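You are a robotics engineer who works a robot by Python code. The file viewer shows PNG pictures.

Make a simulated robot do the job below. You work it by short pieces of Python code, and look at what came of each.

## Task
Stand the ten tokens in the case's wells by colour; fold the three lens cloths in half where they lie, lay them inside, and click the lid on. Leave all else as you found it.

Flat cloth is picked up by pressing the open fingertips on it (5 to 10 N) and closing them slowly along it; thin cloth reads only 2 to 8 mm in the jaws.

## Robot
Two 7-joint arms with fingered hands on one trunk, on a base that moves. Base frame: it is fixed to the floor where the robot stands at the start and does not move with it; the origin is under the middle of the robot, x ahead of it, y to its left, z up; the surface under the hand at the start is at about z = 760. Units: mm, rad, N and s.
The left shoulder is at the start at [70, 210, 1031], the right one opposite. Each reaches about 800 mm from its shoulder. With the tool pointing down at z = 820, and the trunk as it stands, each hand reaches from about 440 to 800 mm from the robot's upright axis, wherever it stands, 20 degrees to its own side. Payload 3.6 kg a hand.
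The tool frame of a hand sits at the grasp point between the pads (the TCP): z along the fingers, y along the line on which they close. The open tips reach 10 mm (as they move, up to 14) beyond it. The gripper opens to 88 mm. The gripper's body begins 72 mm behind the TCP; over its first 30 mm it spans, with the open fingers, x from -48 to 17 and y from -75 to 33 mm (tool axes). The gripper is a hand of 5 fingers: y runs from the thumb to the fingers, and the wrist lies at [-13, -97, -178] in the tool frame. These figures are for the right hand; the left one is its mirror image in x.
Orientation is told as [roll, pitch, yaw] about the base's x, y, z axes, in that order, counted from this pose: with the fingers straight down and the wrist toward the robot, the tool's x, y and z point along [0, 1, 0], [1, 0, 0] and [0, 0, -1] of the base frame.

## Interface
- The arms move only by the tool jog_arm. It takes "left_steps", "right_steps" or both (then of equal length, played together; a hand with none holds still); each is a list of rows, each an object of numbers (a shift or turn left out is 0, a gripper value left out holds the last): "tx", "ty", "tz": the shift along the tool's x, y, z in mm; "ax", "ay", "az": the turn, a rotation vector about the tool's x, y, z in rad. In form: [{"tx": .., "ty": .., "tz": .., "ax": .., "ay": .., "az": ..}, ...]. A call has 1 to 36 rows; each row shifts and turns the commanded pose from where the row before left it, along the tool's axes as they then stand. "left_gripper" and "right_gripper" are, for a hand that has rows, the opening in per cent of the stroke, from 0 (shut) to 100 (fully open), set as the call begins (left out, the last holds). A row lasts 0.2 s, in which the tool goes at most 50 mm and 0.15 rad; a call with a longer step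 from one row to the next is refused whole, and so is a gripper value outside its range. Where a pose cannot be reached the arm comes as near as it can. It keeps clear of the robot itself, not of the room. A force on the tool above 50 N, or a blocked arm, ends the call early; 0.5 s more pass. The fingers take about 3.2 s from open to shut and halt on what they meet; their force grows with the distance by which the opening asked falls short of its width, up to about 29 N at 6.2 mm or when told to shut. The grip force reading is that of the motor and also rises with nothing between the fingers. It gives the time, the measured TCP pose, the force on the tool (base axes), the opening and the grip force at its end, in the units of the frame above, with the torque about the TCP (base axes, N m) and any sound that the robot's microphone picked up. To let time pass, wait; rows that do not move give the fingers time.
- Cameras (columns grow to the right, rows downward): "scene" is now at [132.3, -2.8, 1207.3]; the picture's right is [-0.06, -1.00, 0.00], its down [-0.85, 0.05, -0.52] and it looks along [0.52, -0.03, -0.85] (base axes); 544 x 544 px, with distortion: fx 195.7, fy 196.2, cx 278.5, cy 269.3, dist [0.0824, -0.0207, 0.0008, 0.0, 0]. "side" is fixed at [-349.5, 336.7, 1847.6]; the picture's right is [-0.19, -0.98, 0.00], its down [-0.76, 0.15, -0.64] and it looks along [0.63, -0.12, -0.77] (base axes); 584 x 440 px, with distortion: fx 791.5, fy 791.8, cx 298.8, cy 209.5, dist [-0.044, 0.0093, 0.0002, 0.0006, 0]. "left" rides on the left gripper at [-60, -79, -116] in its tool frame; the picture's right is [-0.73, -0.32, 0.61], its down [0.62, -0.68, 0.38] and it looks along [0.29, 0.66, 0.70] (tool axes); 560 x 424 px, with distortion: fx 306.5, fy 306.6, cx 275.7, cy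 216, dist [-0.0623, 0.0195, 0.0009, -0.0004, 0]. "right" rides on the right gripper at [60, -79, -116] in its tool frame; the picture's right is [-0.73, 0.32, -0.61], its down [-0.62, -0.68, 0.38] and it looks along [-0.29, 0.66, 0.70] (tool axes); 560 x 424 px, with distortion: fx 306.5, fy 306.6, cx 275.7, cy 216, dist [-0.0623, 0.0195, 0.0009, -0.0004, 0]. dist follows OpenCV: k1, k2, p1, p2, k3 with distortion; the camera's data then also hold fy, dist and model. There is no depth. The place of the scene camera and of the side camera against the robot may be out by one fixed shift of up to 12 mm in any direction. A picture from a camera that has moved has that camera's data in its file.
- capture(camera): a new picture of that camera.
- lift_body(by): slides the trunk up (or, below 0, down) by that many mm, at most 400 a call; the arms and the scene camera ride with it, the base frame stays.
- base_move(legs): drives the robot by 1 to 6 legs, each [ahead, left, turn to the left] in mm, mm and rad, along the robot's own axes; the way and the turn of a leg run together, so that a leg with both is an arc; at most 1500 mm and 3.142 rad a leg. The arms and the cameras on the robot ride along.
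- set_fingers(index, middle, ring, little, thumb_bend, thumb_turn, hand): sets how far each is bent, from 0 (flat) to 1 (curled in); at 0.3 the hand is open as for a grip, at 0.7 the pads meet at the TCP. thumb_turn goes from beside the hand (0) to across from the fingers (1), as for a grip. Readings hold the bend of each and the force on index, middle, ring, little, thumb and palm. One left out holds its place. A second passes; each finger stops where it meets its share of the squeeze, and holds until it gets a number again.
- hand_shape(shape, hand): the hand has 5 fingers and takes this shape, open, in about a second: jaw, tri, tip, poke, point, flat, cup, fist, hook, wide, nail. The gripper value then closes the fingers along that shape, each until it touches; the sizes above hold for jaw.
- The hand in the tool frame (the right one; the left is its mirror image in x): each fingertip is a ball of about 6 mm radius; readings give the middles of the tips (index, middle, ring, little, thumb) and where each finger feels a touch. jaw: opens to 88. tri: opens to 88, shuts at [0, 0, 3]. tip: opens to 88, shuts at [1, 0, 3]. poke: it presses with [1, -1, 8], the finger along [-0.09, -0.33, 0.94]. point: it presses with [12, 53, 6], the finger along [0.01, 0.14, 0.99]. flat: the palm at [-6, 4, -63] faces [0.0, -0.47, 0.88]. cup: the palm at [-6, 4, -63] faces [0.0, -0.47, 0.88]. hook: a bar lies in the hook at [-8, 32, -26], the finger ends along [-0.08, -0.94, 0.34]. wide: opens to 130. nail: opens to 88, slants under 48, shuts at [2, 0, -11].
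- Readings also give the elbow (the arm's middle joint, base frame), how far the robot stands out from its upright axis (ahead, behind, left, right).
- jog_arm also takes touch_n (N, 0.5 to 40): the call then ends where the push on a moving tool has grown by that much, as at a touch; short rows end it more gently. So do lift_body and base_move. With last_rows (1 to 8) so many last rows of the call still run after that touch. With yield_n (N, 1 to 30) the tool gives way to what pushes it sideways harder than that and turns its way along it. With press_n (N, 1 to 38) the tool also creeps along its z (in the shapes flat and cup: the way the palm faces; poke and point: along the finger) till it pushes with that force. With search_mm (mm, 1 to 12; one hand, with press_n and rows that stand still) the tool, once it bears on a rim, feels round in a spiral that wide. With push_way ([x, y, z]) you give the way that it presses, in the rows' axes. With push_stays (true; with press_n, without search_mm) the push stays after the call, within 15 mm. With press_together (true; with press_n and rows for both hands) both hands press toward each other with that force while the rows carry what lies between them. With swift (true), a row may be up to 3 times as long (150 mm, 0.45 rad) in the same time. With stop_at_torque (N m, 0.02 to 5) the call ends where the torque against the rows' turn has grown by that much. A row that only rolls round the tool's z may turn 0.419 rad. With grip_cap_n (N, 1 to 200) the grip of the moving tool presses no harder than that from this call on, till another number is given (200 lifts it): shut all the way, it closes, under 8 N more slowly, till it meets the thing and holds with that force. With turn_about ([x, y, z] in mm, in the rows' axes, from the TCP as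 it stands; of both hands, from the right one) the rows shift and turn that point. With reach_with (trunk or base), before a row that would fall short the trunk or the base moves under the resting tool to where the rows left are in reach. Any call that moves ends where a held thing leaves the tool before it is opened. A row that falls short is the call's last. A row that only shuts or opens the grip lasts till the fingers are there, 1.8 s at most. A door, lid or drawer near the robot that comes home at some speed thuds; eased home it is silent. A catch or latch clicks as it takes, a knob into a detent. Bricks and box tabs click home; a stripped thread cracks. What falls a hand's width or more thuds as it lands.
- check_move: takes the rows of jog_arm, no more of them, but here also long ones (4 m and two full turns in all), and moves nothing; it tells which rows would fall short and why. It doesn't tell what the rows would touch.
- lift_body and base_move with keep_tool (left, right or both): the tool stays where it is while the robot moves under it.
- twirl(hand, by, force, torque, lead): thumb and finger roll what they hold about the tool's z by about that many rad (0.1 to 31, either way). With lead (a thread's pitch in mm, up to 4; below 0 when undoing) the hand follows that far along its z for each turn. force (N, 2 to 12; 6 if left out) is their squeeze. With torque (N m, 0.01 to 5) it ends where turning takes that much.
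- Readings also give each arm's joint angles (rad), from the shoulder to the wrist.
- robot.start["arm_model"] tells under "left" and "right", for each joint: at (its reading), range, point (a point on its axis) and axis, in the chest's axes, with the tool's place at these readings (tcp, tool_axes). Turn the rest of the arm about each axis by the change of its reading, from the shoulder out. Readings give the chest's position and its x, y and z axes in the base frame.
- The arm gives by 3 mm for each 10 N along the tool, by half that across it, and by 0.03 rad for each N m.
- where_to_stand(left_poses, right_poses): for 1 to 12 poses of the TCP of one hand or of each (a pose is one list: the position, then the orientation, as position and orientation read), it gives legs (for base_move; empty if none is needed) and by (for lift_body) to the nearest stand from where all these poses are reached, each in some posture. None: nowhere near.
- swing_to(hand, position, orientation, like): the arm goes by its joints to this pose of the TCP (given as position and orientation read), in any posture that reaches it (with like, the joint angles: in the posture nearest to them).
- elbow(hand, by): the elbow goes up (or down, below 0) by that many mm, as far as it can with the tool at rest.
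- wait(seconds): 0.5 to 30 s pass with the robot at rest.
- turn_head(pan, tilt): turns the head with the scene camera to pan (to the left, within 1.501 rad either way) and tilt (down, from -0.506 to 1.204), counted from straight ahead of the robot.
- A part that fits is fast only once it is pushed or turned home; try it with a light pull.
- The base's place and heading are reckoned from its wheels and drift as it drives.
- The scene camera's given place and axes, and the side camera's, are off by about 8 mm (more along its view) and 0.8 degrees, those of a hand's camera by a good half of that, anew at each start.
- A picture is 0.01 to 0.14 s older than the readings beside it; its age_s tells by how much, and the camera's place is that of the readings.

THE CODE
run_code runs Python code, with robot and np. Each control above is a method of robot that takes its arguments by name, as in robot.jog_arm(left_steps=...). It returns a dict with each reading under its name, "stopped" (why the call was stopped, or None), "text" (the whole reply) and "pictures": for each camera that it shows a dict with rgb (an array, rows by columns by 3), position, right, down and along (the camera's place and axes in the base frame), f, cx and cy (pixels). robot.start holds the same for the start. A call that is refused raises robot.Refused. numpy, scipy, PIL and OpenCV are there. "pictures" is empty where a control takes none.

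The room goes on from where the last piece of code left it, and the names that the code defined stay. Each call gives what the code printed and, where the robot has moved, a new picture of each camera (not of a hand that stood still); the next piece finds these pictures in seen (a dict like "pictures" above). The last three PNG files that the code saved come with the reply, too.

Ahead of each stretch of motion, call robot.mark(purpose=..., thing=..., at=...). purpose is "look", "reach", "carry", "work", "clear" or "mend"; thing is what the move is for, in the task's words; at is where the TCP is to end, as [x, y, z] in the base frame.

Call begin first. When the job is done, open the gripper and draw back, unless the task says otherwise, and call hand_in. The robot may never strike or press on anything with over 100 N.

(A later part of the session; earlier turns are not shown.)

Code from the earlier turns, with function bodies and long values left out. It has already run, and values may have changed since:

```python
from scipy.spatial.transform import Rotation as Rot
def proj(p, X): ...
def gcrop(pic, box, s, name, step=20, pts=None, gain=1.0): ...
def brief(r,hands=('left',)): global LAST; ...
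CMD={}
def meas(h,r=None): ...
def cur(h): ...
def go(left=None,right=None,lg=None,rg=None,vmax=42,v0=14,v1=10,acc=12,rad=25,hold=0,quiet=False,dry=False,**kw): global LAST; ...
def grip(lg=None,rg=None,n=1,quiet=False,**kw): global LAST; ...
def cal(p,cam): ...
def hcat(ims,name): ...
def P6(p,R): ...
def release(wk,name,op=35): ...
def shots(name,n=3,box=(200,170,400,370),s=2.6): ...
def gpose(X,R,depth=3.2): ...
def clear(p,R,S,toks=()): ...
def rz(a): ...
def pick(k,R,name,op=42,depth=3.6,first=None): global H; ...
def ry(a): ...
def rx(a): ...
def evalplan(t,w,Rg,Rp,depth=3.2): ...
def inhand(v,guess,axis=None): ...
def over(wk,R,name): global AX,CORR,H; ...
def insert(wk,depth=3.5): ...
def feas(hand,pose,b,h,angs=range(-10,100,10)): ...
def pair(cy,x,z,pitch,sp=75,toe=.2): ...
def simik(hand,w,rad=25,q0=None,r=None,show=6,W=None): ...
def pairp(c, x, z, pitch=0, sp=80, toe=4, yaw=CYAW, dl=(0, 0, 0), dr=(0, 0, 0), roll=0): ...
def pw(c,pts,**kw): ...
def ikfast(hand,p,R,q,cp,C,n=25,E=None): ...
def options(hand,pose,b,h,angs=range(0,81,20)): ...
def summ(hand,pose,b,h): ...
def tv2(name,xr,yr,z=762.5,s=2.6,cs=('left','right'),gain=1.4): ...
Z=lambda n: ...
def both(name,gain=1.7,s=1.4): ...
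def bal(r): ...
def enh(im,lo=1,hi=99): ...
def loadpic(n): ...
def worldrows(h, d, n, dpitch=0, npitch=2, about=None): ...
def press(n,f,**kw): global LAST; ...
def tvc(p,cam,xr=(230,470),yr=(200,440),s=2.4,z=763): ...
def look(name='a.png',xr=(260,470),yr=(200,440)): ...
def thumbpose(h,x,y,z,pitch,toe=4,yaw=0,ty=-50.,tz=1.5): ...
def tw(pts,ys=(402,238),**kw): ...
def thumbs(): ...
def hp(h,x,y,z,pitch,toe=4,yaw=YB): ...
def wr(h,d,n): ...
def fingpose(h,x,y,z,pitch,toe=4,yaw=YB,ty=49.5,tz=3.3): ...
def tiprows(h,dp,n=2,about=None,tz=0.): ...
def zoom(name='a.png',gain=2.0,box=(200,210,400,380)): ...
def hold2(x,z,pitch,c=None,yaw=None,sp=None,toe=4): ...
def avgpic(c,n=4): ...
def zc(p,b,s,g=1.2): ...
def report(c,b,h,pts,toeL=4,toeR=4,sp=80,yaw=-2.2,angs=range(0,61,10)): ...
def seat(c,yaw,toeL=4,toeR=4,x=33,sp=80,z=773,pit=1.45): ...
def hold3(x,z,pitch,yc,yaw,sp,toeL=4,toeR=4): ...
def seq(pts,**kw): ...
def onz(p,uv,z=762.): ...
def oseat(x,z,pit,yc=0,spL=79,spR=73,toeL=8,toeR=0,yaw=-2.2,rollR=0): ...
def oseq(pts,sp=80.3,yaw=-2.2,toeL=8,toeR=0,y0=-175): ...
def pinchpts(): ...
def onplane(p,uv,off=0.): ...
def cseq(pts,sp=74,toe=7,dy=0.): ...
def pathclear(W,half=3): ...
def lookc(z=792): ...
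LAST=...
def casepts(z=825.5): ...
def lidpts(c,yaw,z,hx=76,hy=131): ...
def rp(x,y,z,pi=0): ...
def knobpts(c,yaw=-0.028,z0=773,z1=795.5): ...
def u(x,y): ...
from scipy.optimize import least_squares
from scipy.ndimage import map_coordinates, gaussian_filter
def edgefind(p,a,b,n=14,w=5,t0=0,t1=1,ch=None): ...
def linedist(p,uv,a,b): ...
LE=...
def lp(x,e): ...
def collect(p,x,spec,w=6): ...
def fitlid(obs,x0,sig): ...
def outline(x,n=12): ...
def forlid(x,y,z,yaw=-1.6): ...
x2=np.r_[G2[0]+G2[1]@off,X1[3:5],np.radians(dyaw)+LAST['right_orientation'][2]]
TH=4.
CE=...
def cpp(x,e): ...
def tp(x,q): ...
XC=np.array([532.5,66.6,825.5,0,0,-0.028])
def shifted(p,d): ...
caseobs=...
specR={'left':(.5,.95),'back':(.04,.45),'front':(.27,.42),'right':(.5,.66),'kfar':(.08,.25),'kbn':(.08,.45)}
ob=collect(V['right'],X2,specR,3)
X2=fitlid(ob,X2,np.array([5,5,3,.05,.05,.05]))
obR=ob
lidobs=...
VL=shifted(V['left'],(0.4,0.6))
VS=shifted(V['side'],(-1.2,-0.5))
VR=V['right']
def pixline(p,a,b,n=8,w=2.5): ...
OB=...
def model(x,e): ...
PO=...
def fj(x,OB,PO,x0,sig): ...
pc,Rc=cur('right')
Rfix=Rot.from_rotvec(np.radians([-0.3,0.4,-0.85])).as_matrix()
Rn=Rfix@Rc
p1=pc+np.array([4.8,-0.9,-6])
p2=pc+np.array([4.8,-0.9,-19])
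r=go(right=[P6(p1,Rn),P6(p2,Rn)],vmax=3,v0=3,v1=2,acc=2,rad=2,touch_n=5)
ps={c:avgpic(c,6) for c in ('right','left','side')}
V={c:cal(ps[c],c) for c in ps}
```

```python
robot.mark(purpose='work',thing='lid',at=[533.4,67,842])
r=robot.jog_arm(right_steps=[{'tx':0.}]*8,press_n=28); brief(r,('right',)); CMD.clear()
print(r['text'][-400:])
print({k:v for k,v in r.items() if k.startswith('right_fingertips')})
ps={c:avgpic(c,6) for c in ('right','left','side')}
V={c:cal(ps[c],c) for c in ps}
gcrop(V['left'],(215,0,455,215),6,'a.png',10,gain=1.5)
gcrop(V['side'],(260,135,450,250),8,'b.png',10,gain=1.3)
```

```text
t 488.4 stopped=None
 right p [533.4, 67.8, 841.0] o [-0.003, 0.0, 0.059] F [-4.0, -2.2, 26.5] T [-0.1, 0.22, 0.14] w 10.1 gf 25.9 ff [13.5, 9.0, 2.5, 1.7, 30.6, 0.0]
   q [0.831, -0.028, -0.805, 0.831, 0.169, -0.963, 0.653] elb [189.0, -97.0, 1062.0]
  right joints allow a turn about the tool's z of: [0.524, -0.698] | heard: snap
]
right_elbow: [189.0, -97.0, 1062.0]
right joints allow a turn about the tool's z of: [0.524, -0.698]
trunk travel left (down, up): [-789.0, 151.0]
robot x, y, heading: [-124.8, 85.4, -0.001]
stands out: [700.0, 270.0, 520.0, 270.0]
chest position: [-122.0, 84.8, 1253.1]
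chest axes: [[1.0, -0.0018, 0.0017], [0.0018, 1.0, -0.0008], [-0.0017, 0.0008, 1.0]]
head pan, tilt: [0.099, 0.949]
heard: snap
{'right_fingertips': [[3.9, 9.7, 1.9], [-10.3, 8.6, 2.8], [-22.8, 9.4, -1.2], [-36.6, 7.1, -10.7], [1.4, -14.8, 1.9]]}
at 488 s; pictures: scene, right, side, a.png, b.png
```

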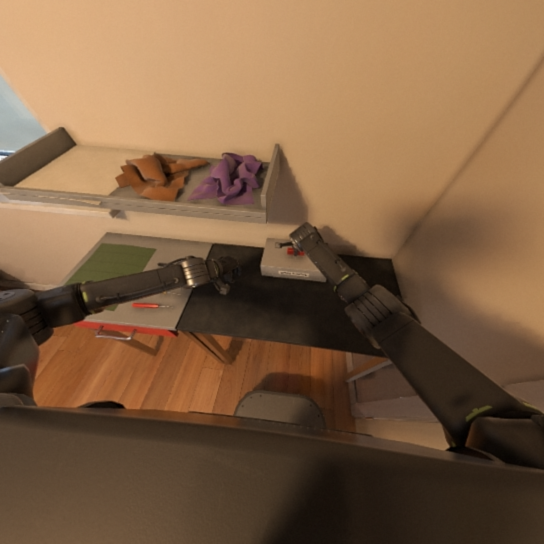

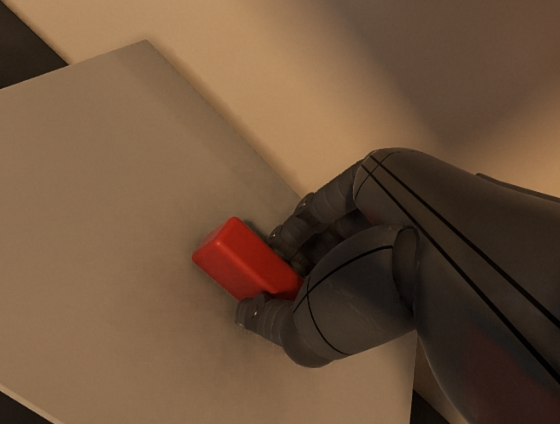

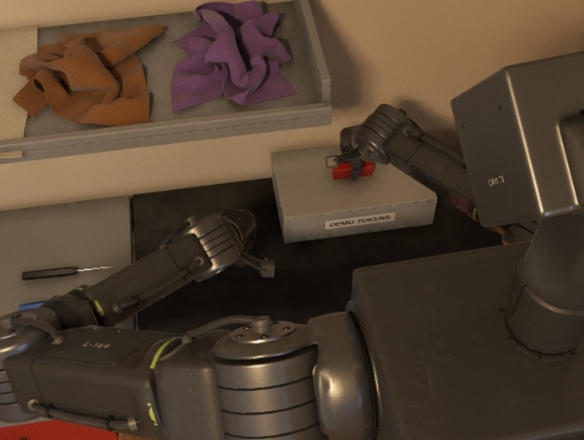

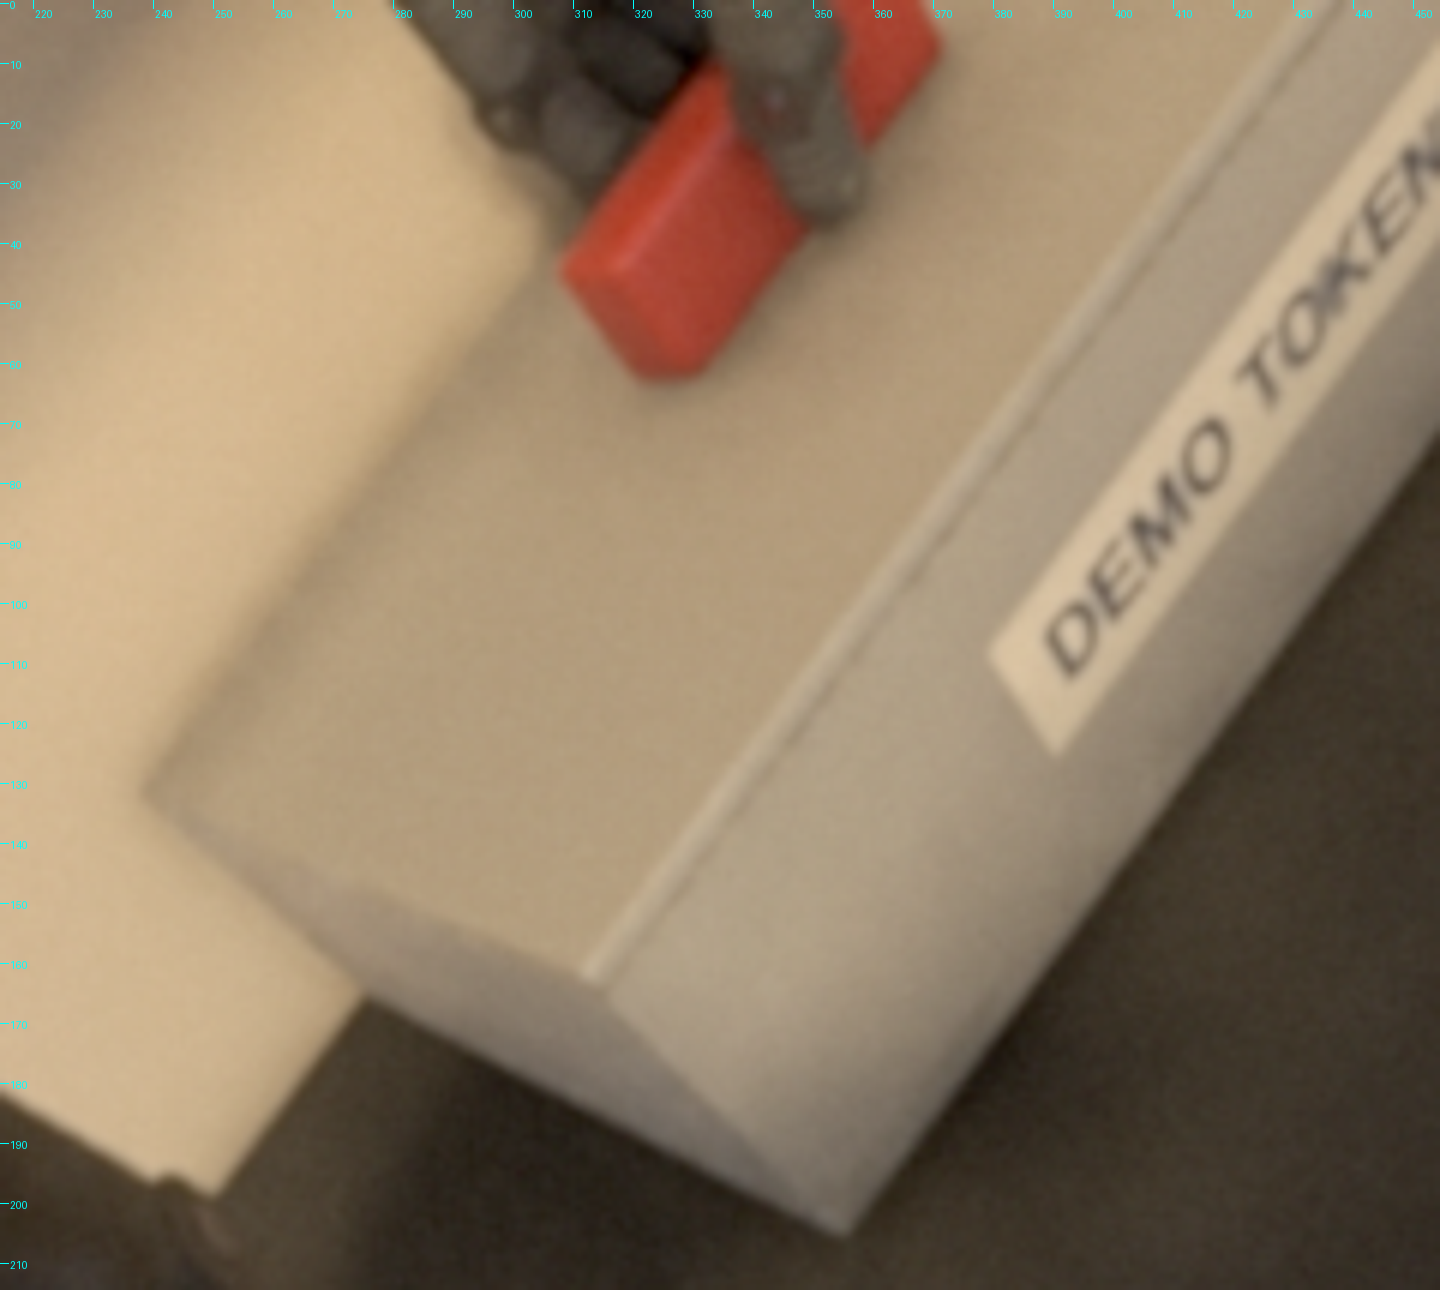

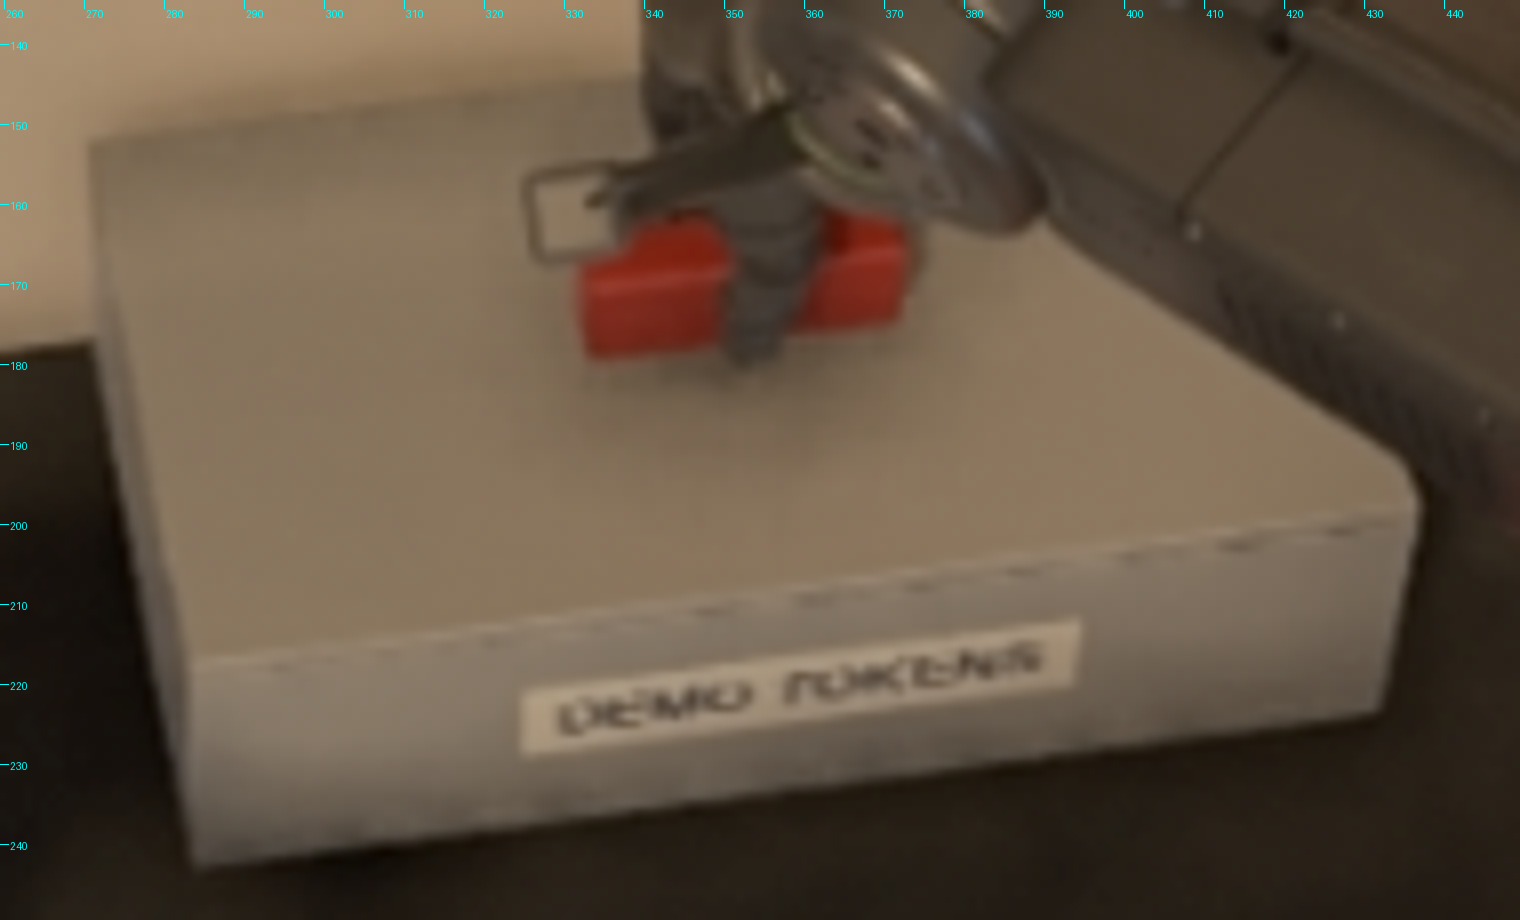

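```python
r=robot.wait(seconds=0.5); brief(r,('right',))
```

```text
t 488.9 stopped=None
 right p [533.4, 67.8, 841.0] o [-0.003, 0.0, 0.059] F [-4.4, -2.4, 26.7] T [-0.09, 0.24, 0.15] w 10.1 gf 26.3 ff [13.3, 9.0, 2.3, 1.6, 30.6, 0.0]
   q [0.833, -0.03, -0.805, 0.831, 0.171, -0.963, 0.653] elb [189.0, -97.0, 1062.0]
at 489 s; pictures: scene, side
```

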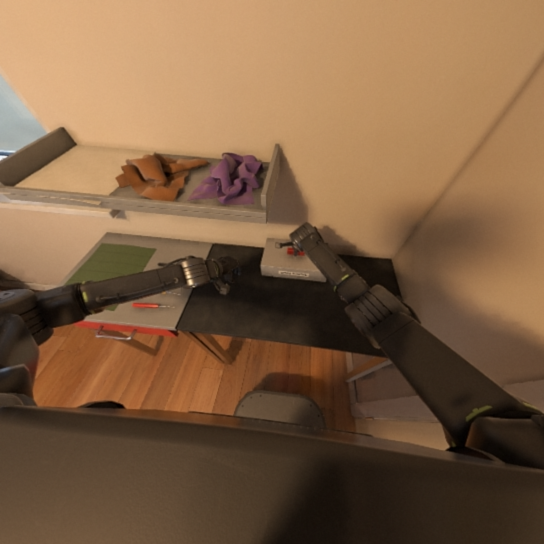

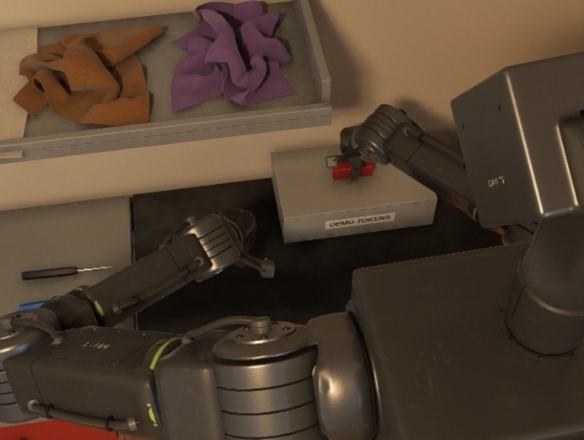

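```python
robot.mark(purpose='work',thing='lid',at=[533.4,67.5,844])
r=robot.jog_arm(right_steps=[{'tz':-3.}]*3+[{'tz':0.}]*2); brief(r,('right',))
f1=r['right_contact_force'][2]; k=(26.7-f1)/9.; print('N/mm',k)
d=float(np.clip((f1+4.6)/max(k,1.5),0,7)); print(d)
if not r['stopped'] and d>0.3:
    r=robot.jog_arm(right_steps=[{'tz':-d/3}]*3+[{'tz':0.}]*2); brief(r,('right',))
ps={c:avgpic(c,6) for c in ('right','left','side')}
V={c:cal(ps[c],c) for c in ps}
gcrop(V['left'],(215,0,455,215),6,'a.png',10,gain=1.5)
gcrop(V['side'],(260,135,450,250),8,'b.png',10,gain=1.3)
```

```text
t 489.9 stopped=None
 right p [533.3, 67.6, 842.1] o [-0.003, 0.005, 0.059] F [-3.2, 0.4, 9.4] T [-0.04, 0.12, 0.13] w 10.1 gf 26.1 ff [12.9, 8.4, 2.1, 1.6, 27.8, 0.0]
   q [0.843, -0.002, -0.857, 0.866, 0.209, -0.984, 0.684] elb [191.0, -104.0, 1062.0]
  right joints allow a turn about the tool's z of: [0.524, -0.873]
N/mm 1.9222222222222218
7.0
t 491.0 stopped=None
 right p [533.2, 67.6, 843.1] o [-0.002, 0.009, 0.058] F [-2.5, 0.7, -3.8] T [0.01, 0.05, 0.12] w 9.7 gf 25.9 ff [11.8, 7.8, 2.0, 1.6, 25.3, 0.0]
   q [0.838, 0.005, -0.855, 0.888, 0.208, -1.0, 0.688] elb [190.0, -107.0, 1061.0]
  right joints allow a turn about the tool's z of: [0.698, -0.873]
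at 491 s; pictures: scene, side, a.png, b.png
```

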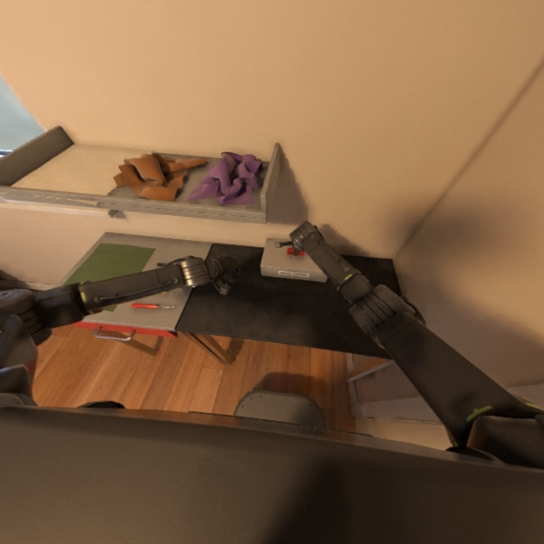

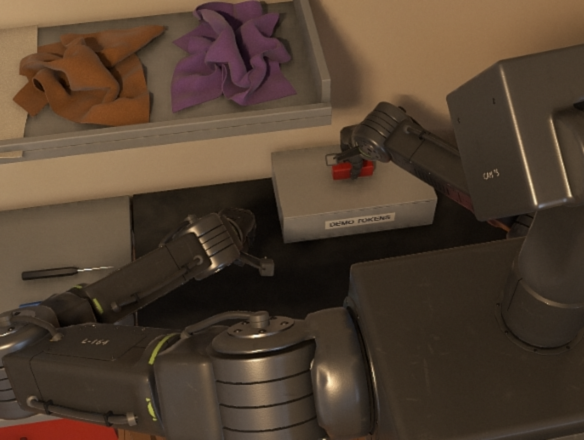

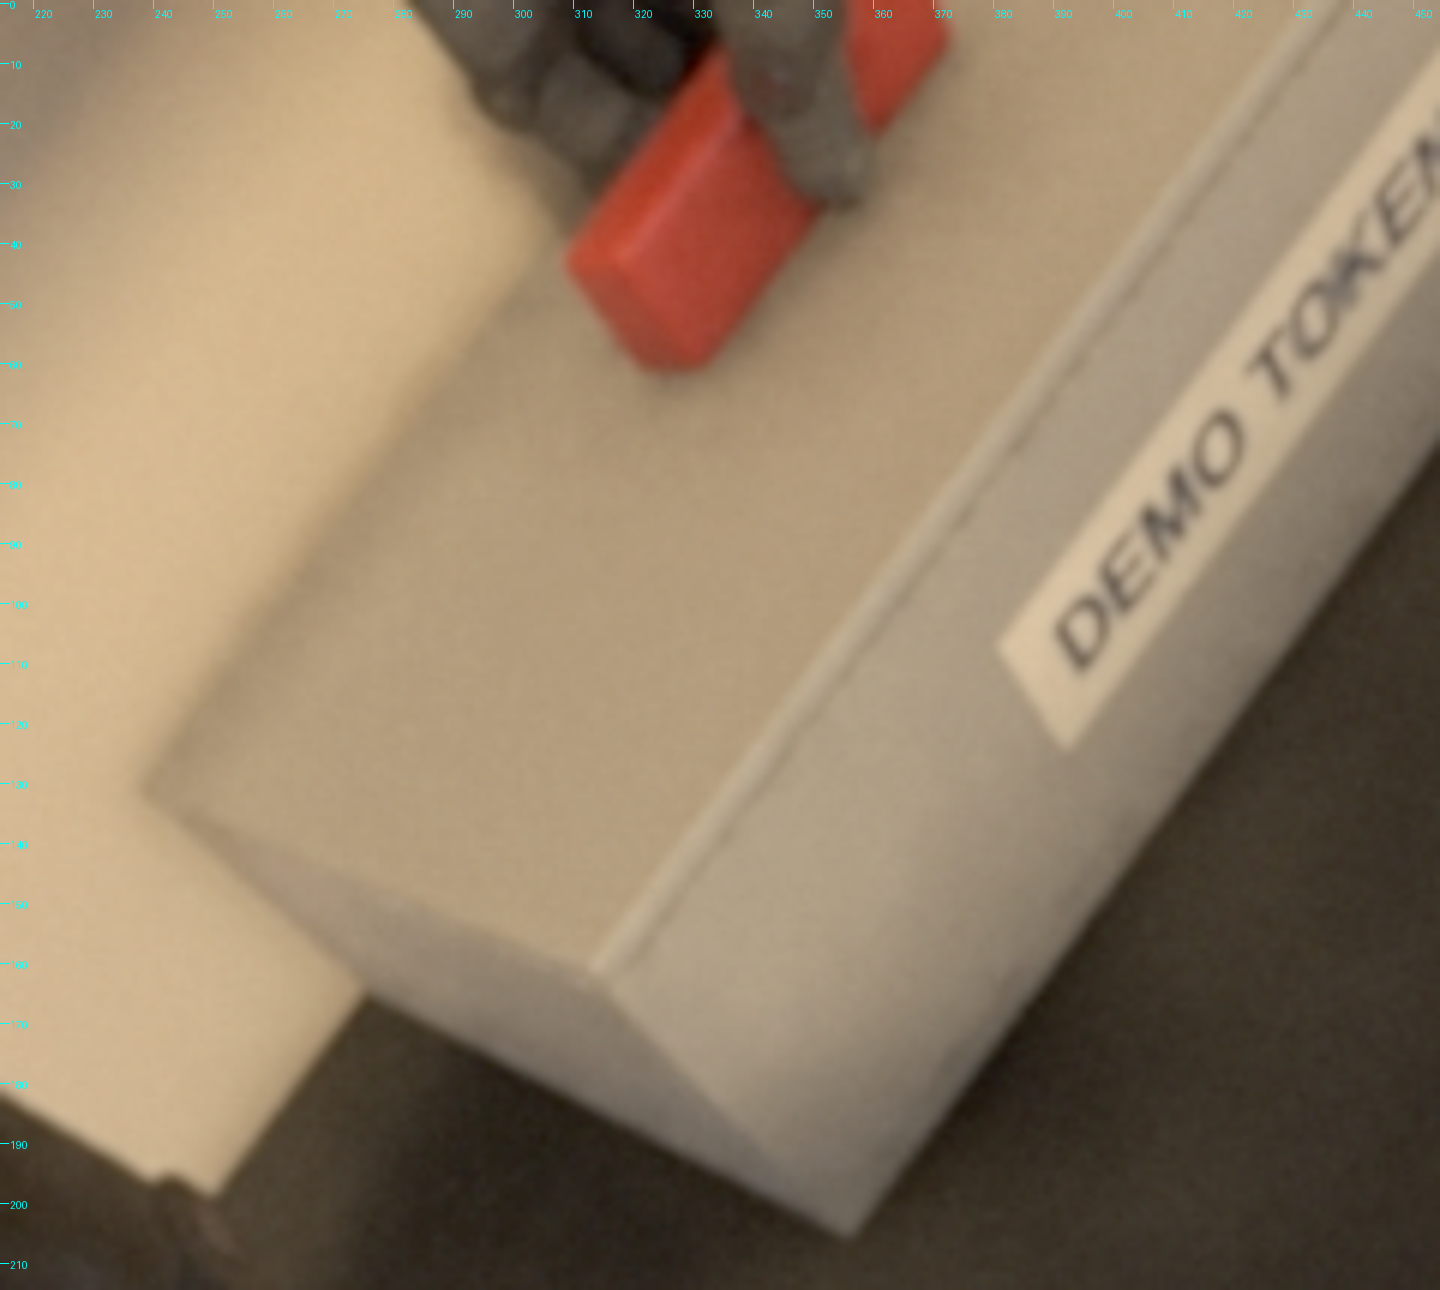

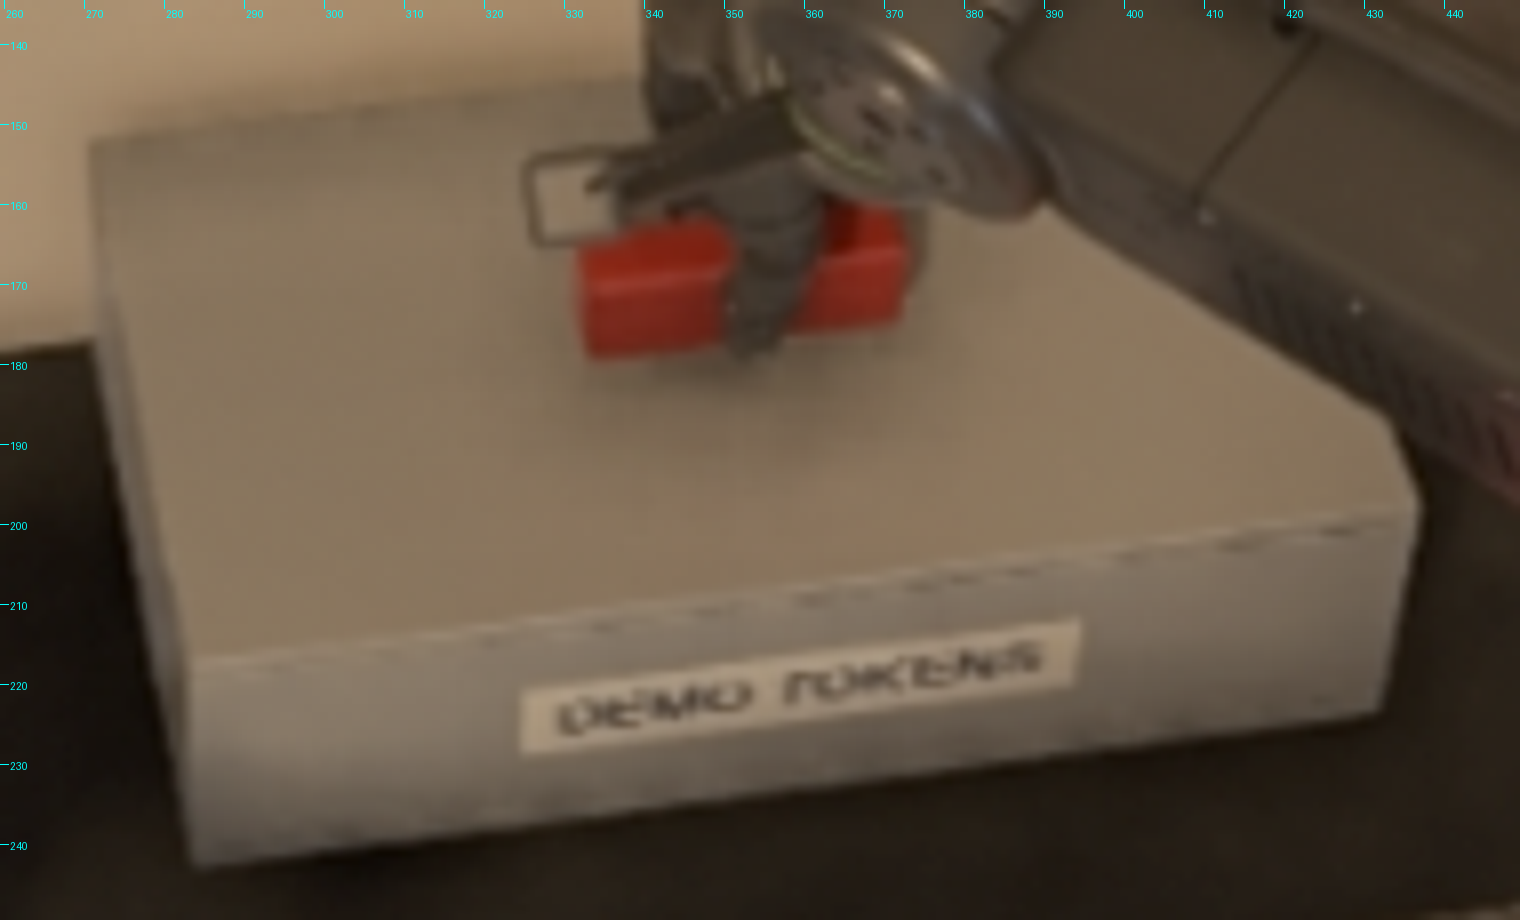

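```python
robot.mark(purpose='clear',thing='lid',at=[410,-100,900])
r=grip(rg=42,n=1,grip_cap_n=200); CMD.clear()
if not r['stopped']:
    WR=[hp('right',530,66,880,0,toe=0,yaw=3),hp('right',470,0,900,4,toe=0,yaw=6),hp('right',410,-70,900,7,toe=0,yaw=10)]
    o=simik('right',WR,show=5)
```

```text
t 492.5 stopped=None
 right p [533.3, 67.3, 844.1] o [-0.003, 0.005, 0.054] F [-0.2, 0.3, 0.7] T [-0.07, 0.05, -0.01] w 37.4 gf 0.0 ff [0.1, 0.0, 0.1, 0.0, 0.0, 0.0]
   q [0.838, 0.005, -0.857, 0.89, 0.202, -1.002, 0.693] elb [190.0, -107.0, 1061.0]
  right joints allow a turn about the tool's z of: [0.698, -0.873]
    [533.3  67.3 844.1] [ 0.84  0.   -0.86  0.89  0.2  -1.    0.69] [ 191.9 -106.6 1061.1] err 0.0
    [530.   65.3 869.9] [ 0.84  0.04 -0.85  1.01  0.22 -1.1   0.69] [ 191.8 -118.7 1060.1] err 0.0
    [500.  33. 890.] [ 0.73  0.21 -0.83  1.35  0.23 -1.2   0.7 ] [ 168.9 -170.  1038.7] err 0.0
    [455.6 -16.8 900. ] [ 0.59  0.42 -0.79  1.68  0.26 -1.23  0.69] [ 128.5 -234.6 1024.6] err 0.0
    [410. -70. 900.] [ 0.44  0.65 -0.73  1.92  0.32 -1.15  0.68] [  78.5 -297.5 1029.6] err 0.0
at 492 s; pictures: scene, right, side
```

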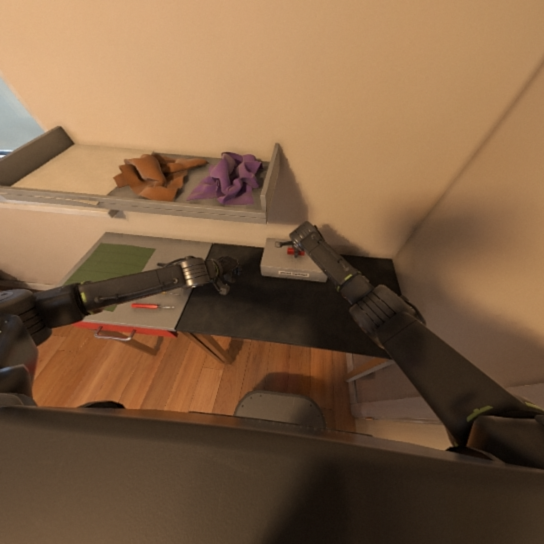

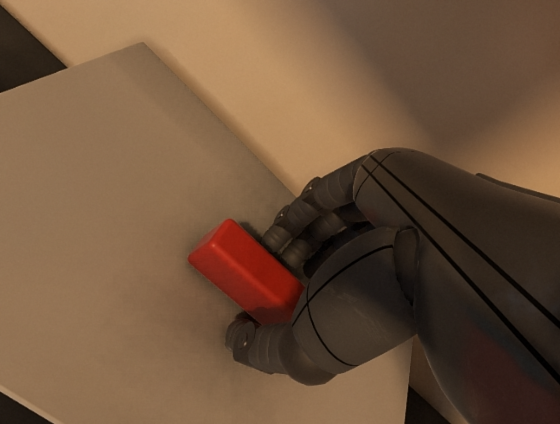

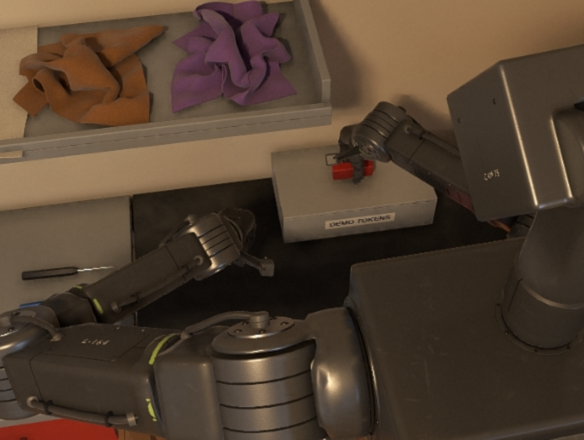

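```python
WR=[hp('right',531,67,884,0,toe=0,yaw=3),hp('right',470,66,905,6,toe=0,yaw=6),hp('right',385,62,915,12,toe=0,yaw=10)]
o=simik('right',WR,show=5,rad=15)
ymin=min(a[2][1] for a in o); print(ymin,max(a[3] for a in o))
if ymin>-245 and max(a[3] for a in o)<2:
    robot.mark(purpose='clear',thing='lid',at=[385,62,915])
    pl,Rl=meas('left')
    WL=[P6(pl+np.array([-4,2,6])*1,Rl),P6(pl+np.array([-14,6,16]),Rl),P6(pl+np.array([-30,12,28]),Rl)]
    r=go(left=WL,right=WR,lg=80,rg=80,vmax=32,v0=12,v1=8,rad=15,hold=1)
    ps={c:avgpic(c,6) for c in ('right','left','side','scene')}
    hcat([gcrop(ps[c],(0,0,560,424),1.6,None,0,gain=1.6) for c in ('left','right')],'a.png')
    hcat([gcrop(ps['side'],(230,100,480,280),4,None,0,gain=1.3),gcrop(ps['scene'],(40,130,440,400),2.6,None,0,gain=1.3)],'b.png')
```

```text
[533.3  67.3 844.1] [ 0.84  0.   -0.86  0.89  0.2  -1.    0.69] [ 191.9 -106.6 1061.1] err 0.0
    [531.3  67.1 873.4] [ 0.84  0.04 -0.84  1.01  0.22 -1.1   0.69] [ 193.2 -117.2 1061.9] err 0.0
    [500.5  66.5 894.5] [ 0.75  0.14 -0.86  1.31  0.18 -1.21  0.74] [ 174.6 -146.6 1041.1] err 0.0
    [449.6  65.  907.4] [ 0.63  0.25 -0.88  1.63  0.1  -1.28  0.8 ] [ 143.1 -179.8 1017.2] err 0.0
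    [385.  62. 915.] [ 0.48  0.36 -0.93  1.94 -0.02 -1.33  0.85] [ 102.8 -213.   998.3] err 0.0
-212.96975866451413 7.854594730447218e-07
t 494.4 stopped=None
 left p [355.3, 287.9, 885.5] o [0.003, -0.122, -0.382] F [-0.1, 0.8, 0.4] T [-0.08, -0.02, -0.08] w 69.5 gf 0.1 ff [0.0, 0.1, 0.0, 0.1, 0.0, 0.0]
   q [0.777, 1.107, -1.333, 2.04, 0.421, -0.728, 0.927] elb [69.0, 556.0, 1142.0]
 right p [385.0, 61.2, 916.0] o [-0.005, -0.209, 0.176] F [1.1, -0.3, 0.9] T [0.01, 0.21, 0.03] w 67.3 gf 0.1 ff [0.1, 0.0, 0.0, 0.1, 0.0, 0.1]
   q [0.513, 0.38, -0.967, 1.937, -0.005, -1.328, 0.89] elb [108.0, -218.0, 1005.0]
  left joints allow a turn about the tool's z of: [0.349, -0.698] | right joints allow a turn about the tool's z of: [0.349, -4.014]
at 494 s; pictures: scene, right, left, side, a.png
```

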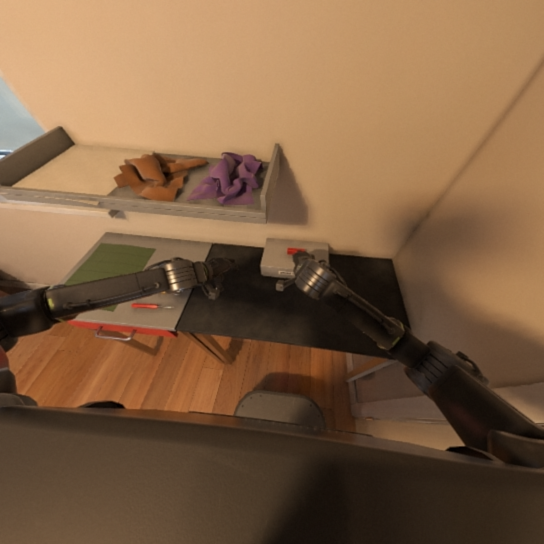

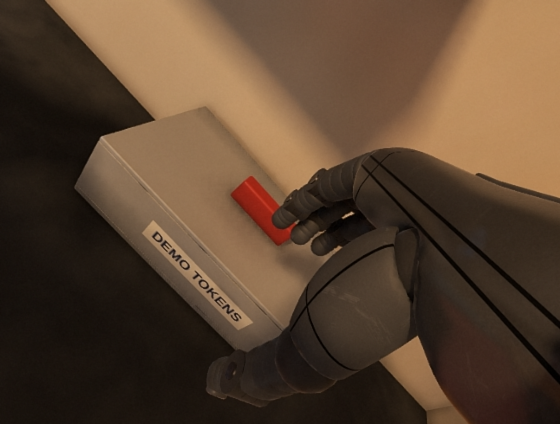

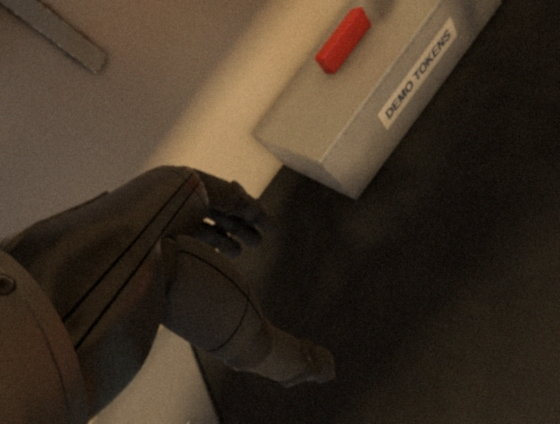

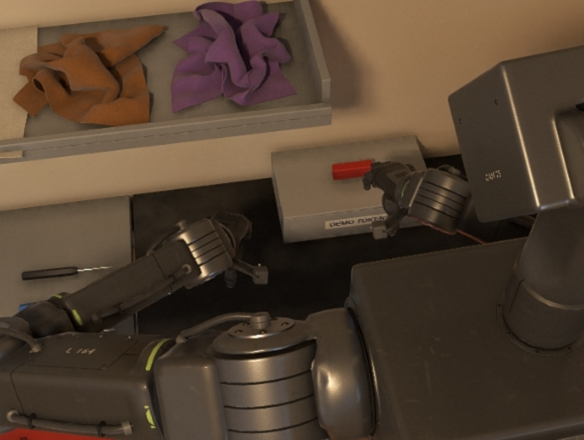

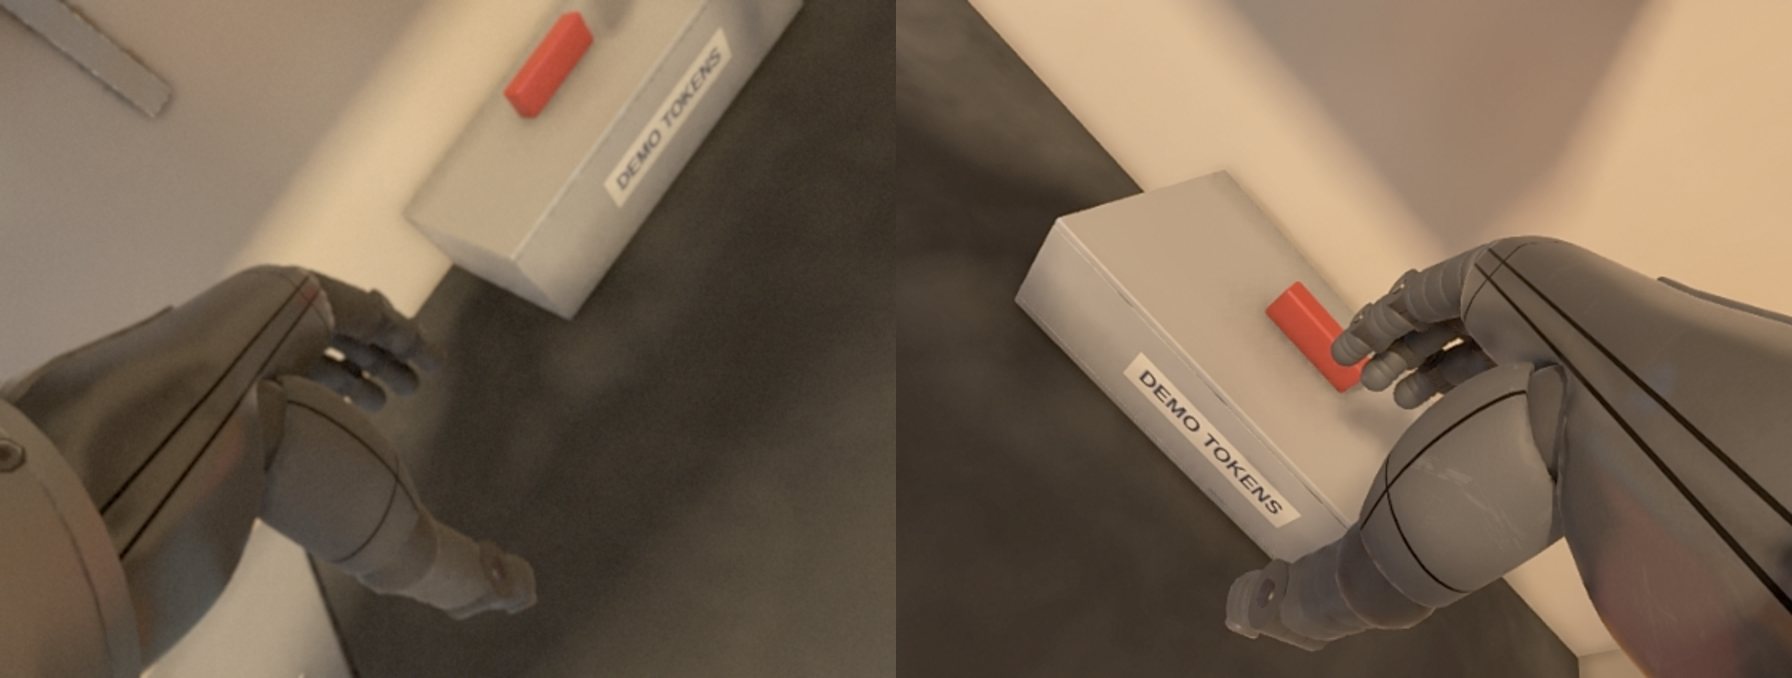

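```python
s0=robot.start['pictures']
hcat([gcrop(s0['side'],(0,0,584,440),1.6,None,0,gain=1.3),gcrop(ps['side'],(0,0,584,440),1.6,None,0,gain=1.3)],'a.png')
hcat([gcrop(s0['scene'],(0,0,544,544),1.6,None,0,gain=1.3),gcrop(ps['scene'],(0,0,544,544),1.6,None,0,gain=1.3)],'c.png')
```

```text
at 494 s; pictures: a.png, c.png
```

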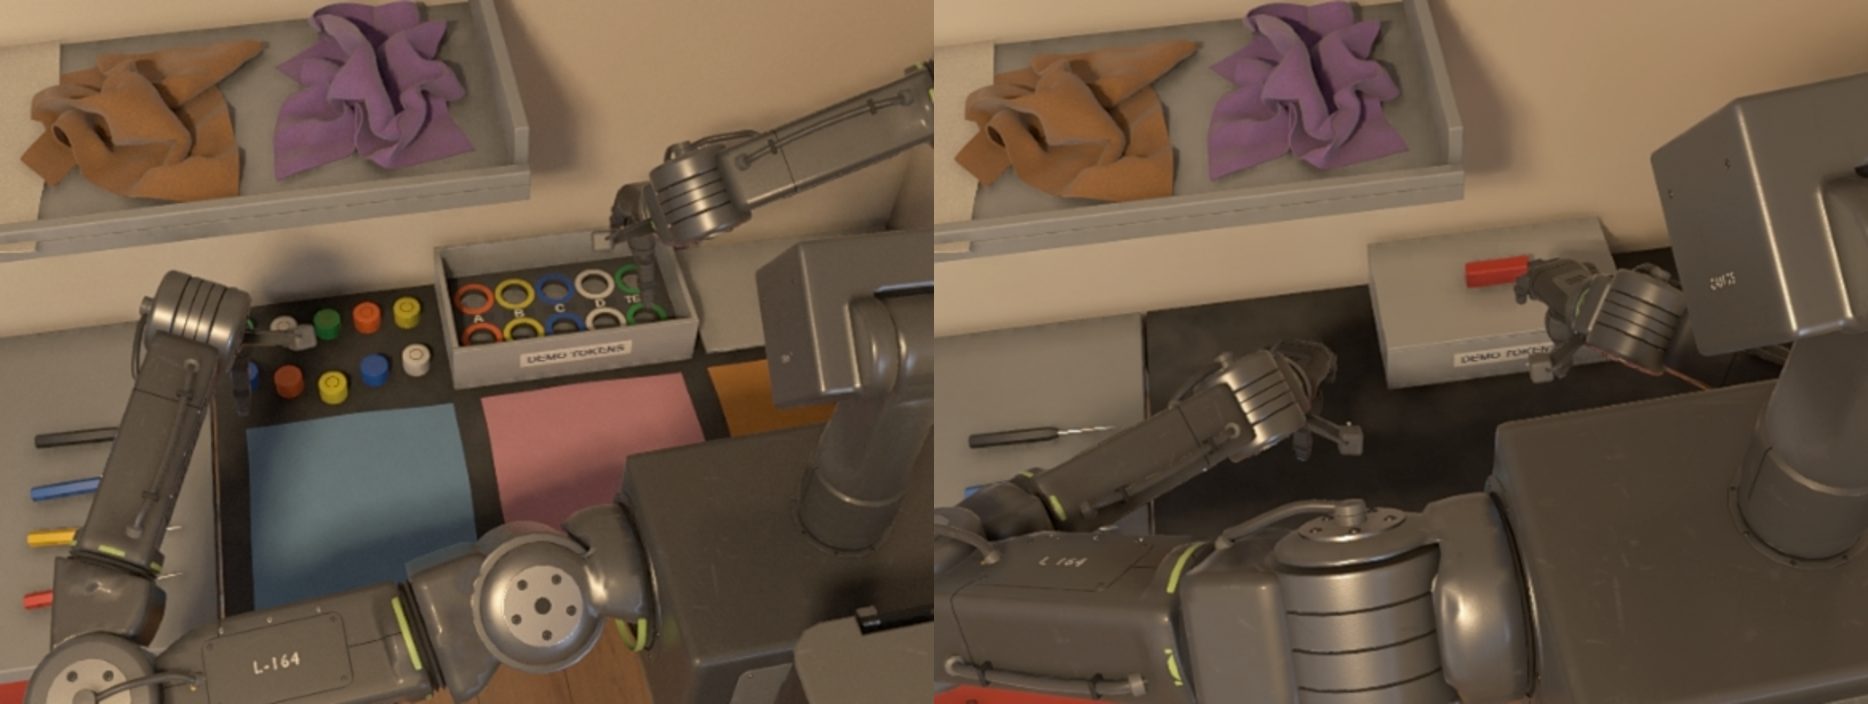

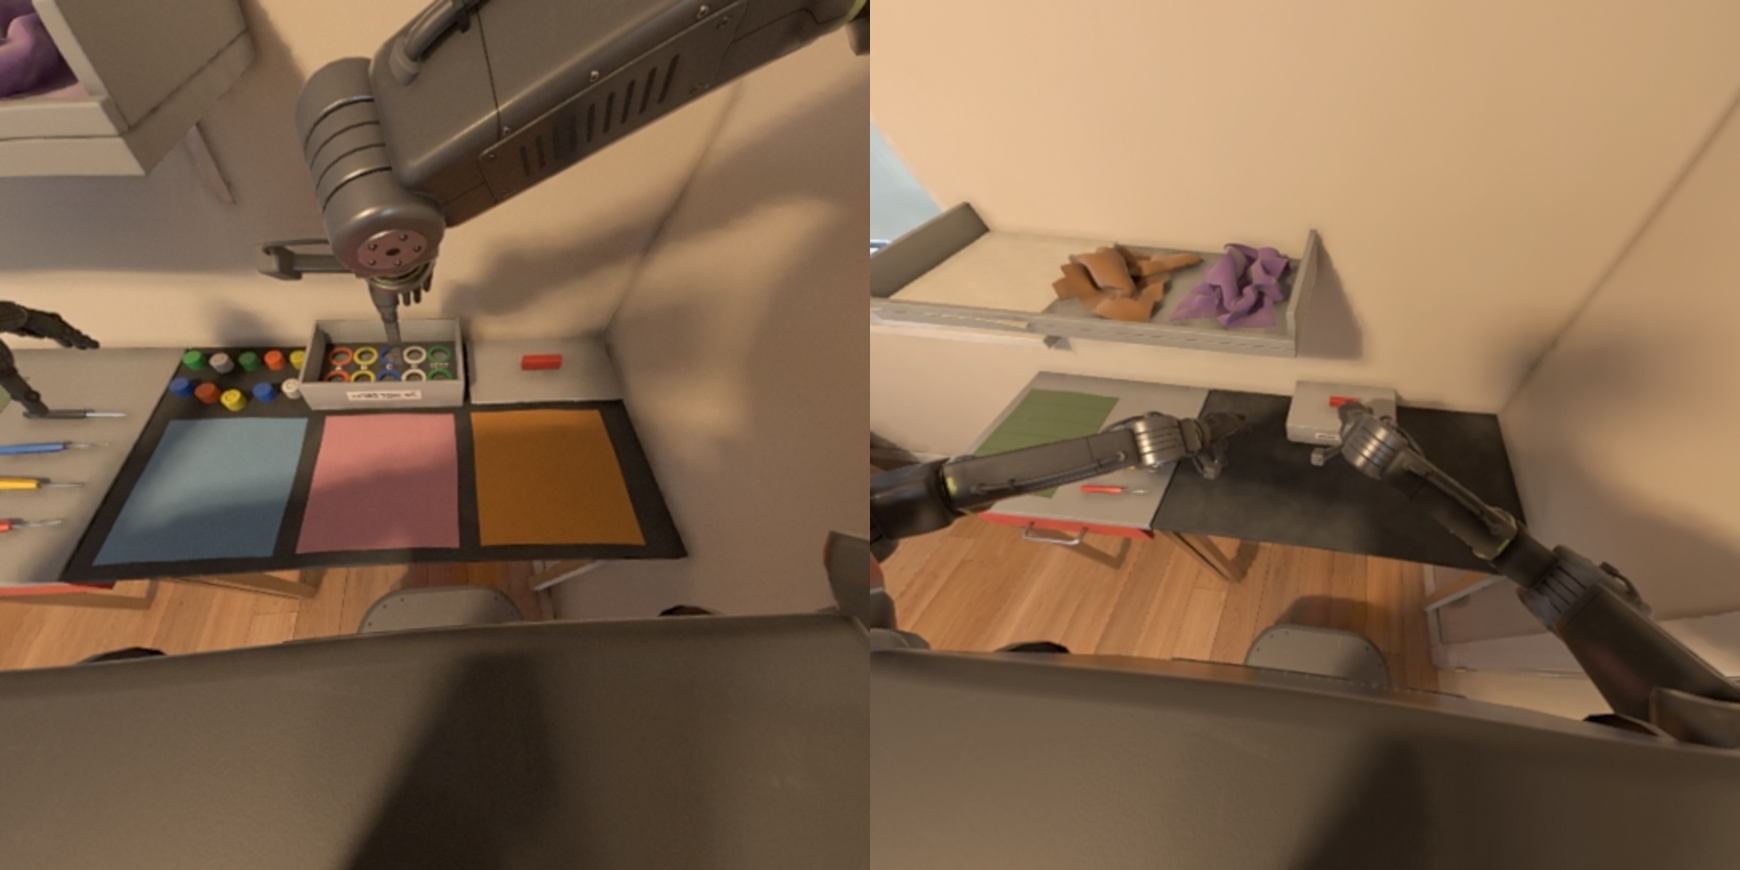

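Request:
hand_in()

```text
Handed in.
```

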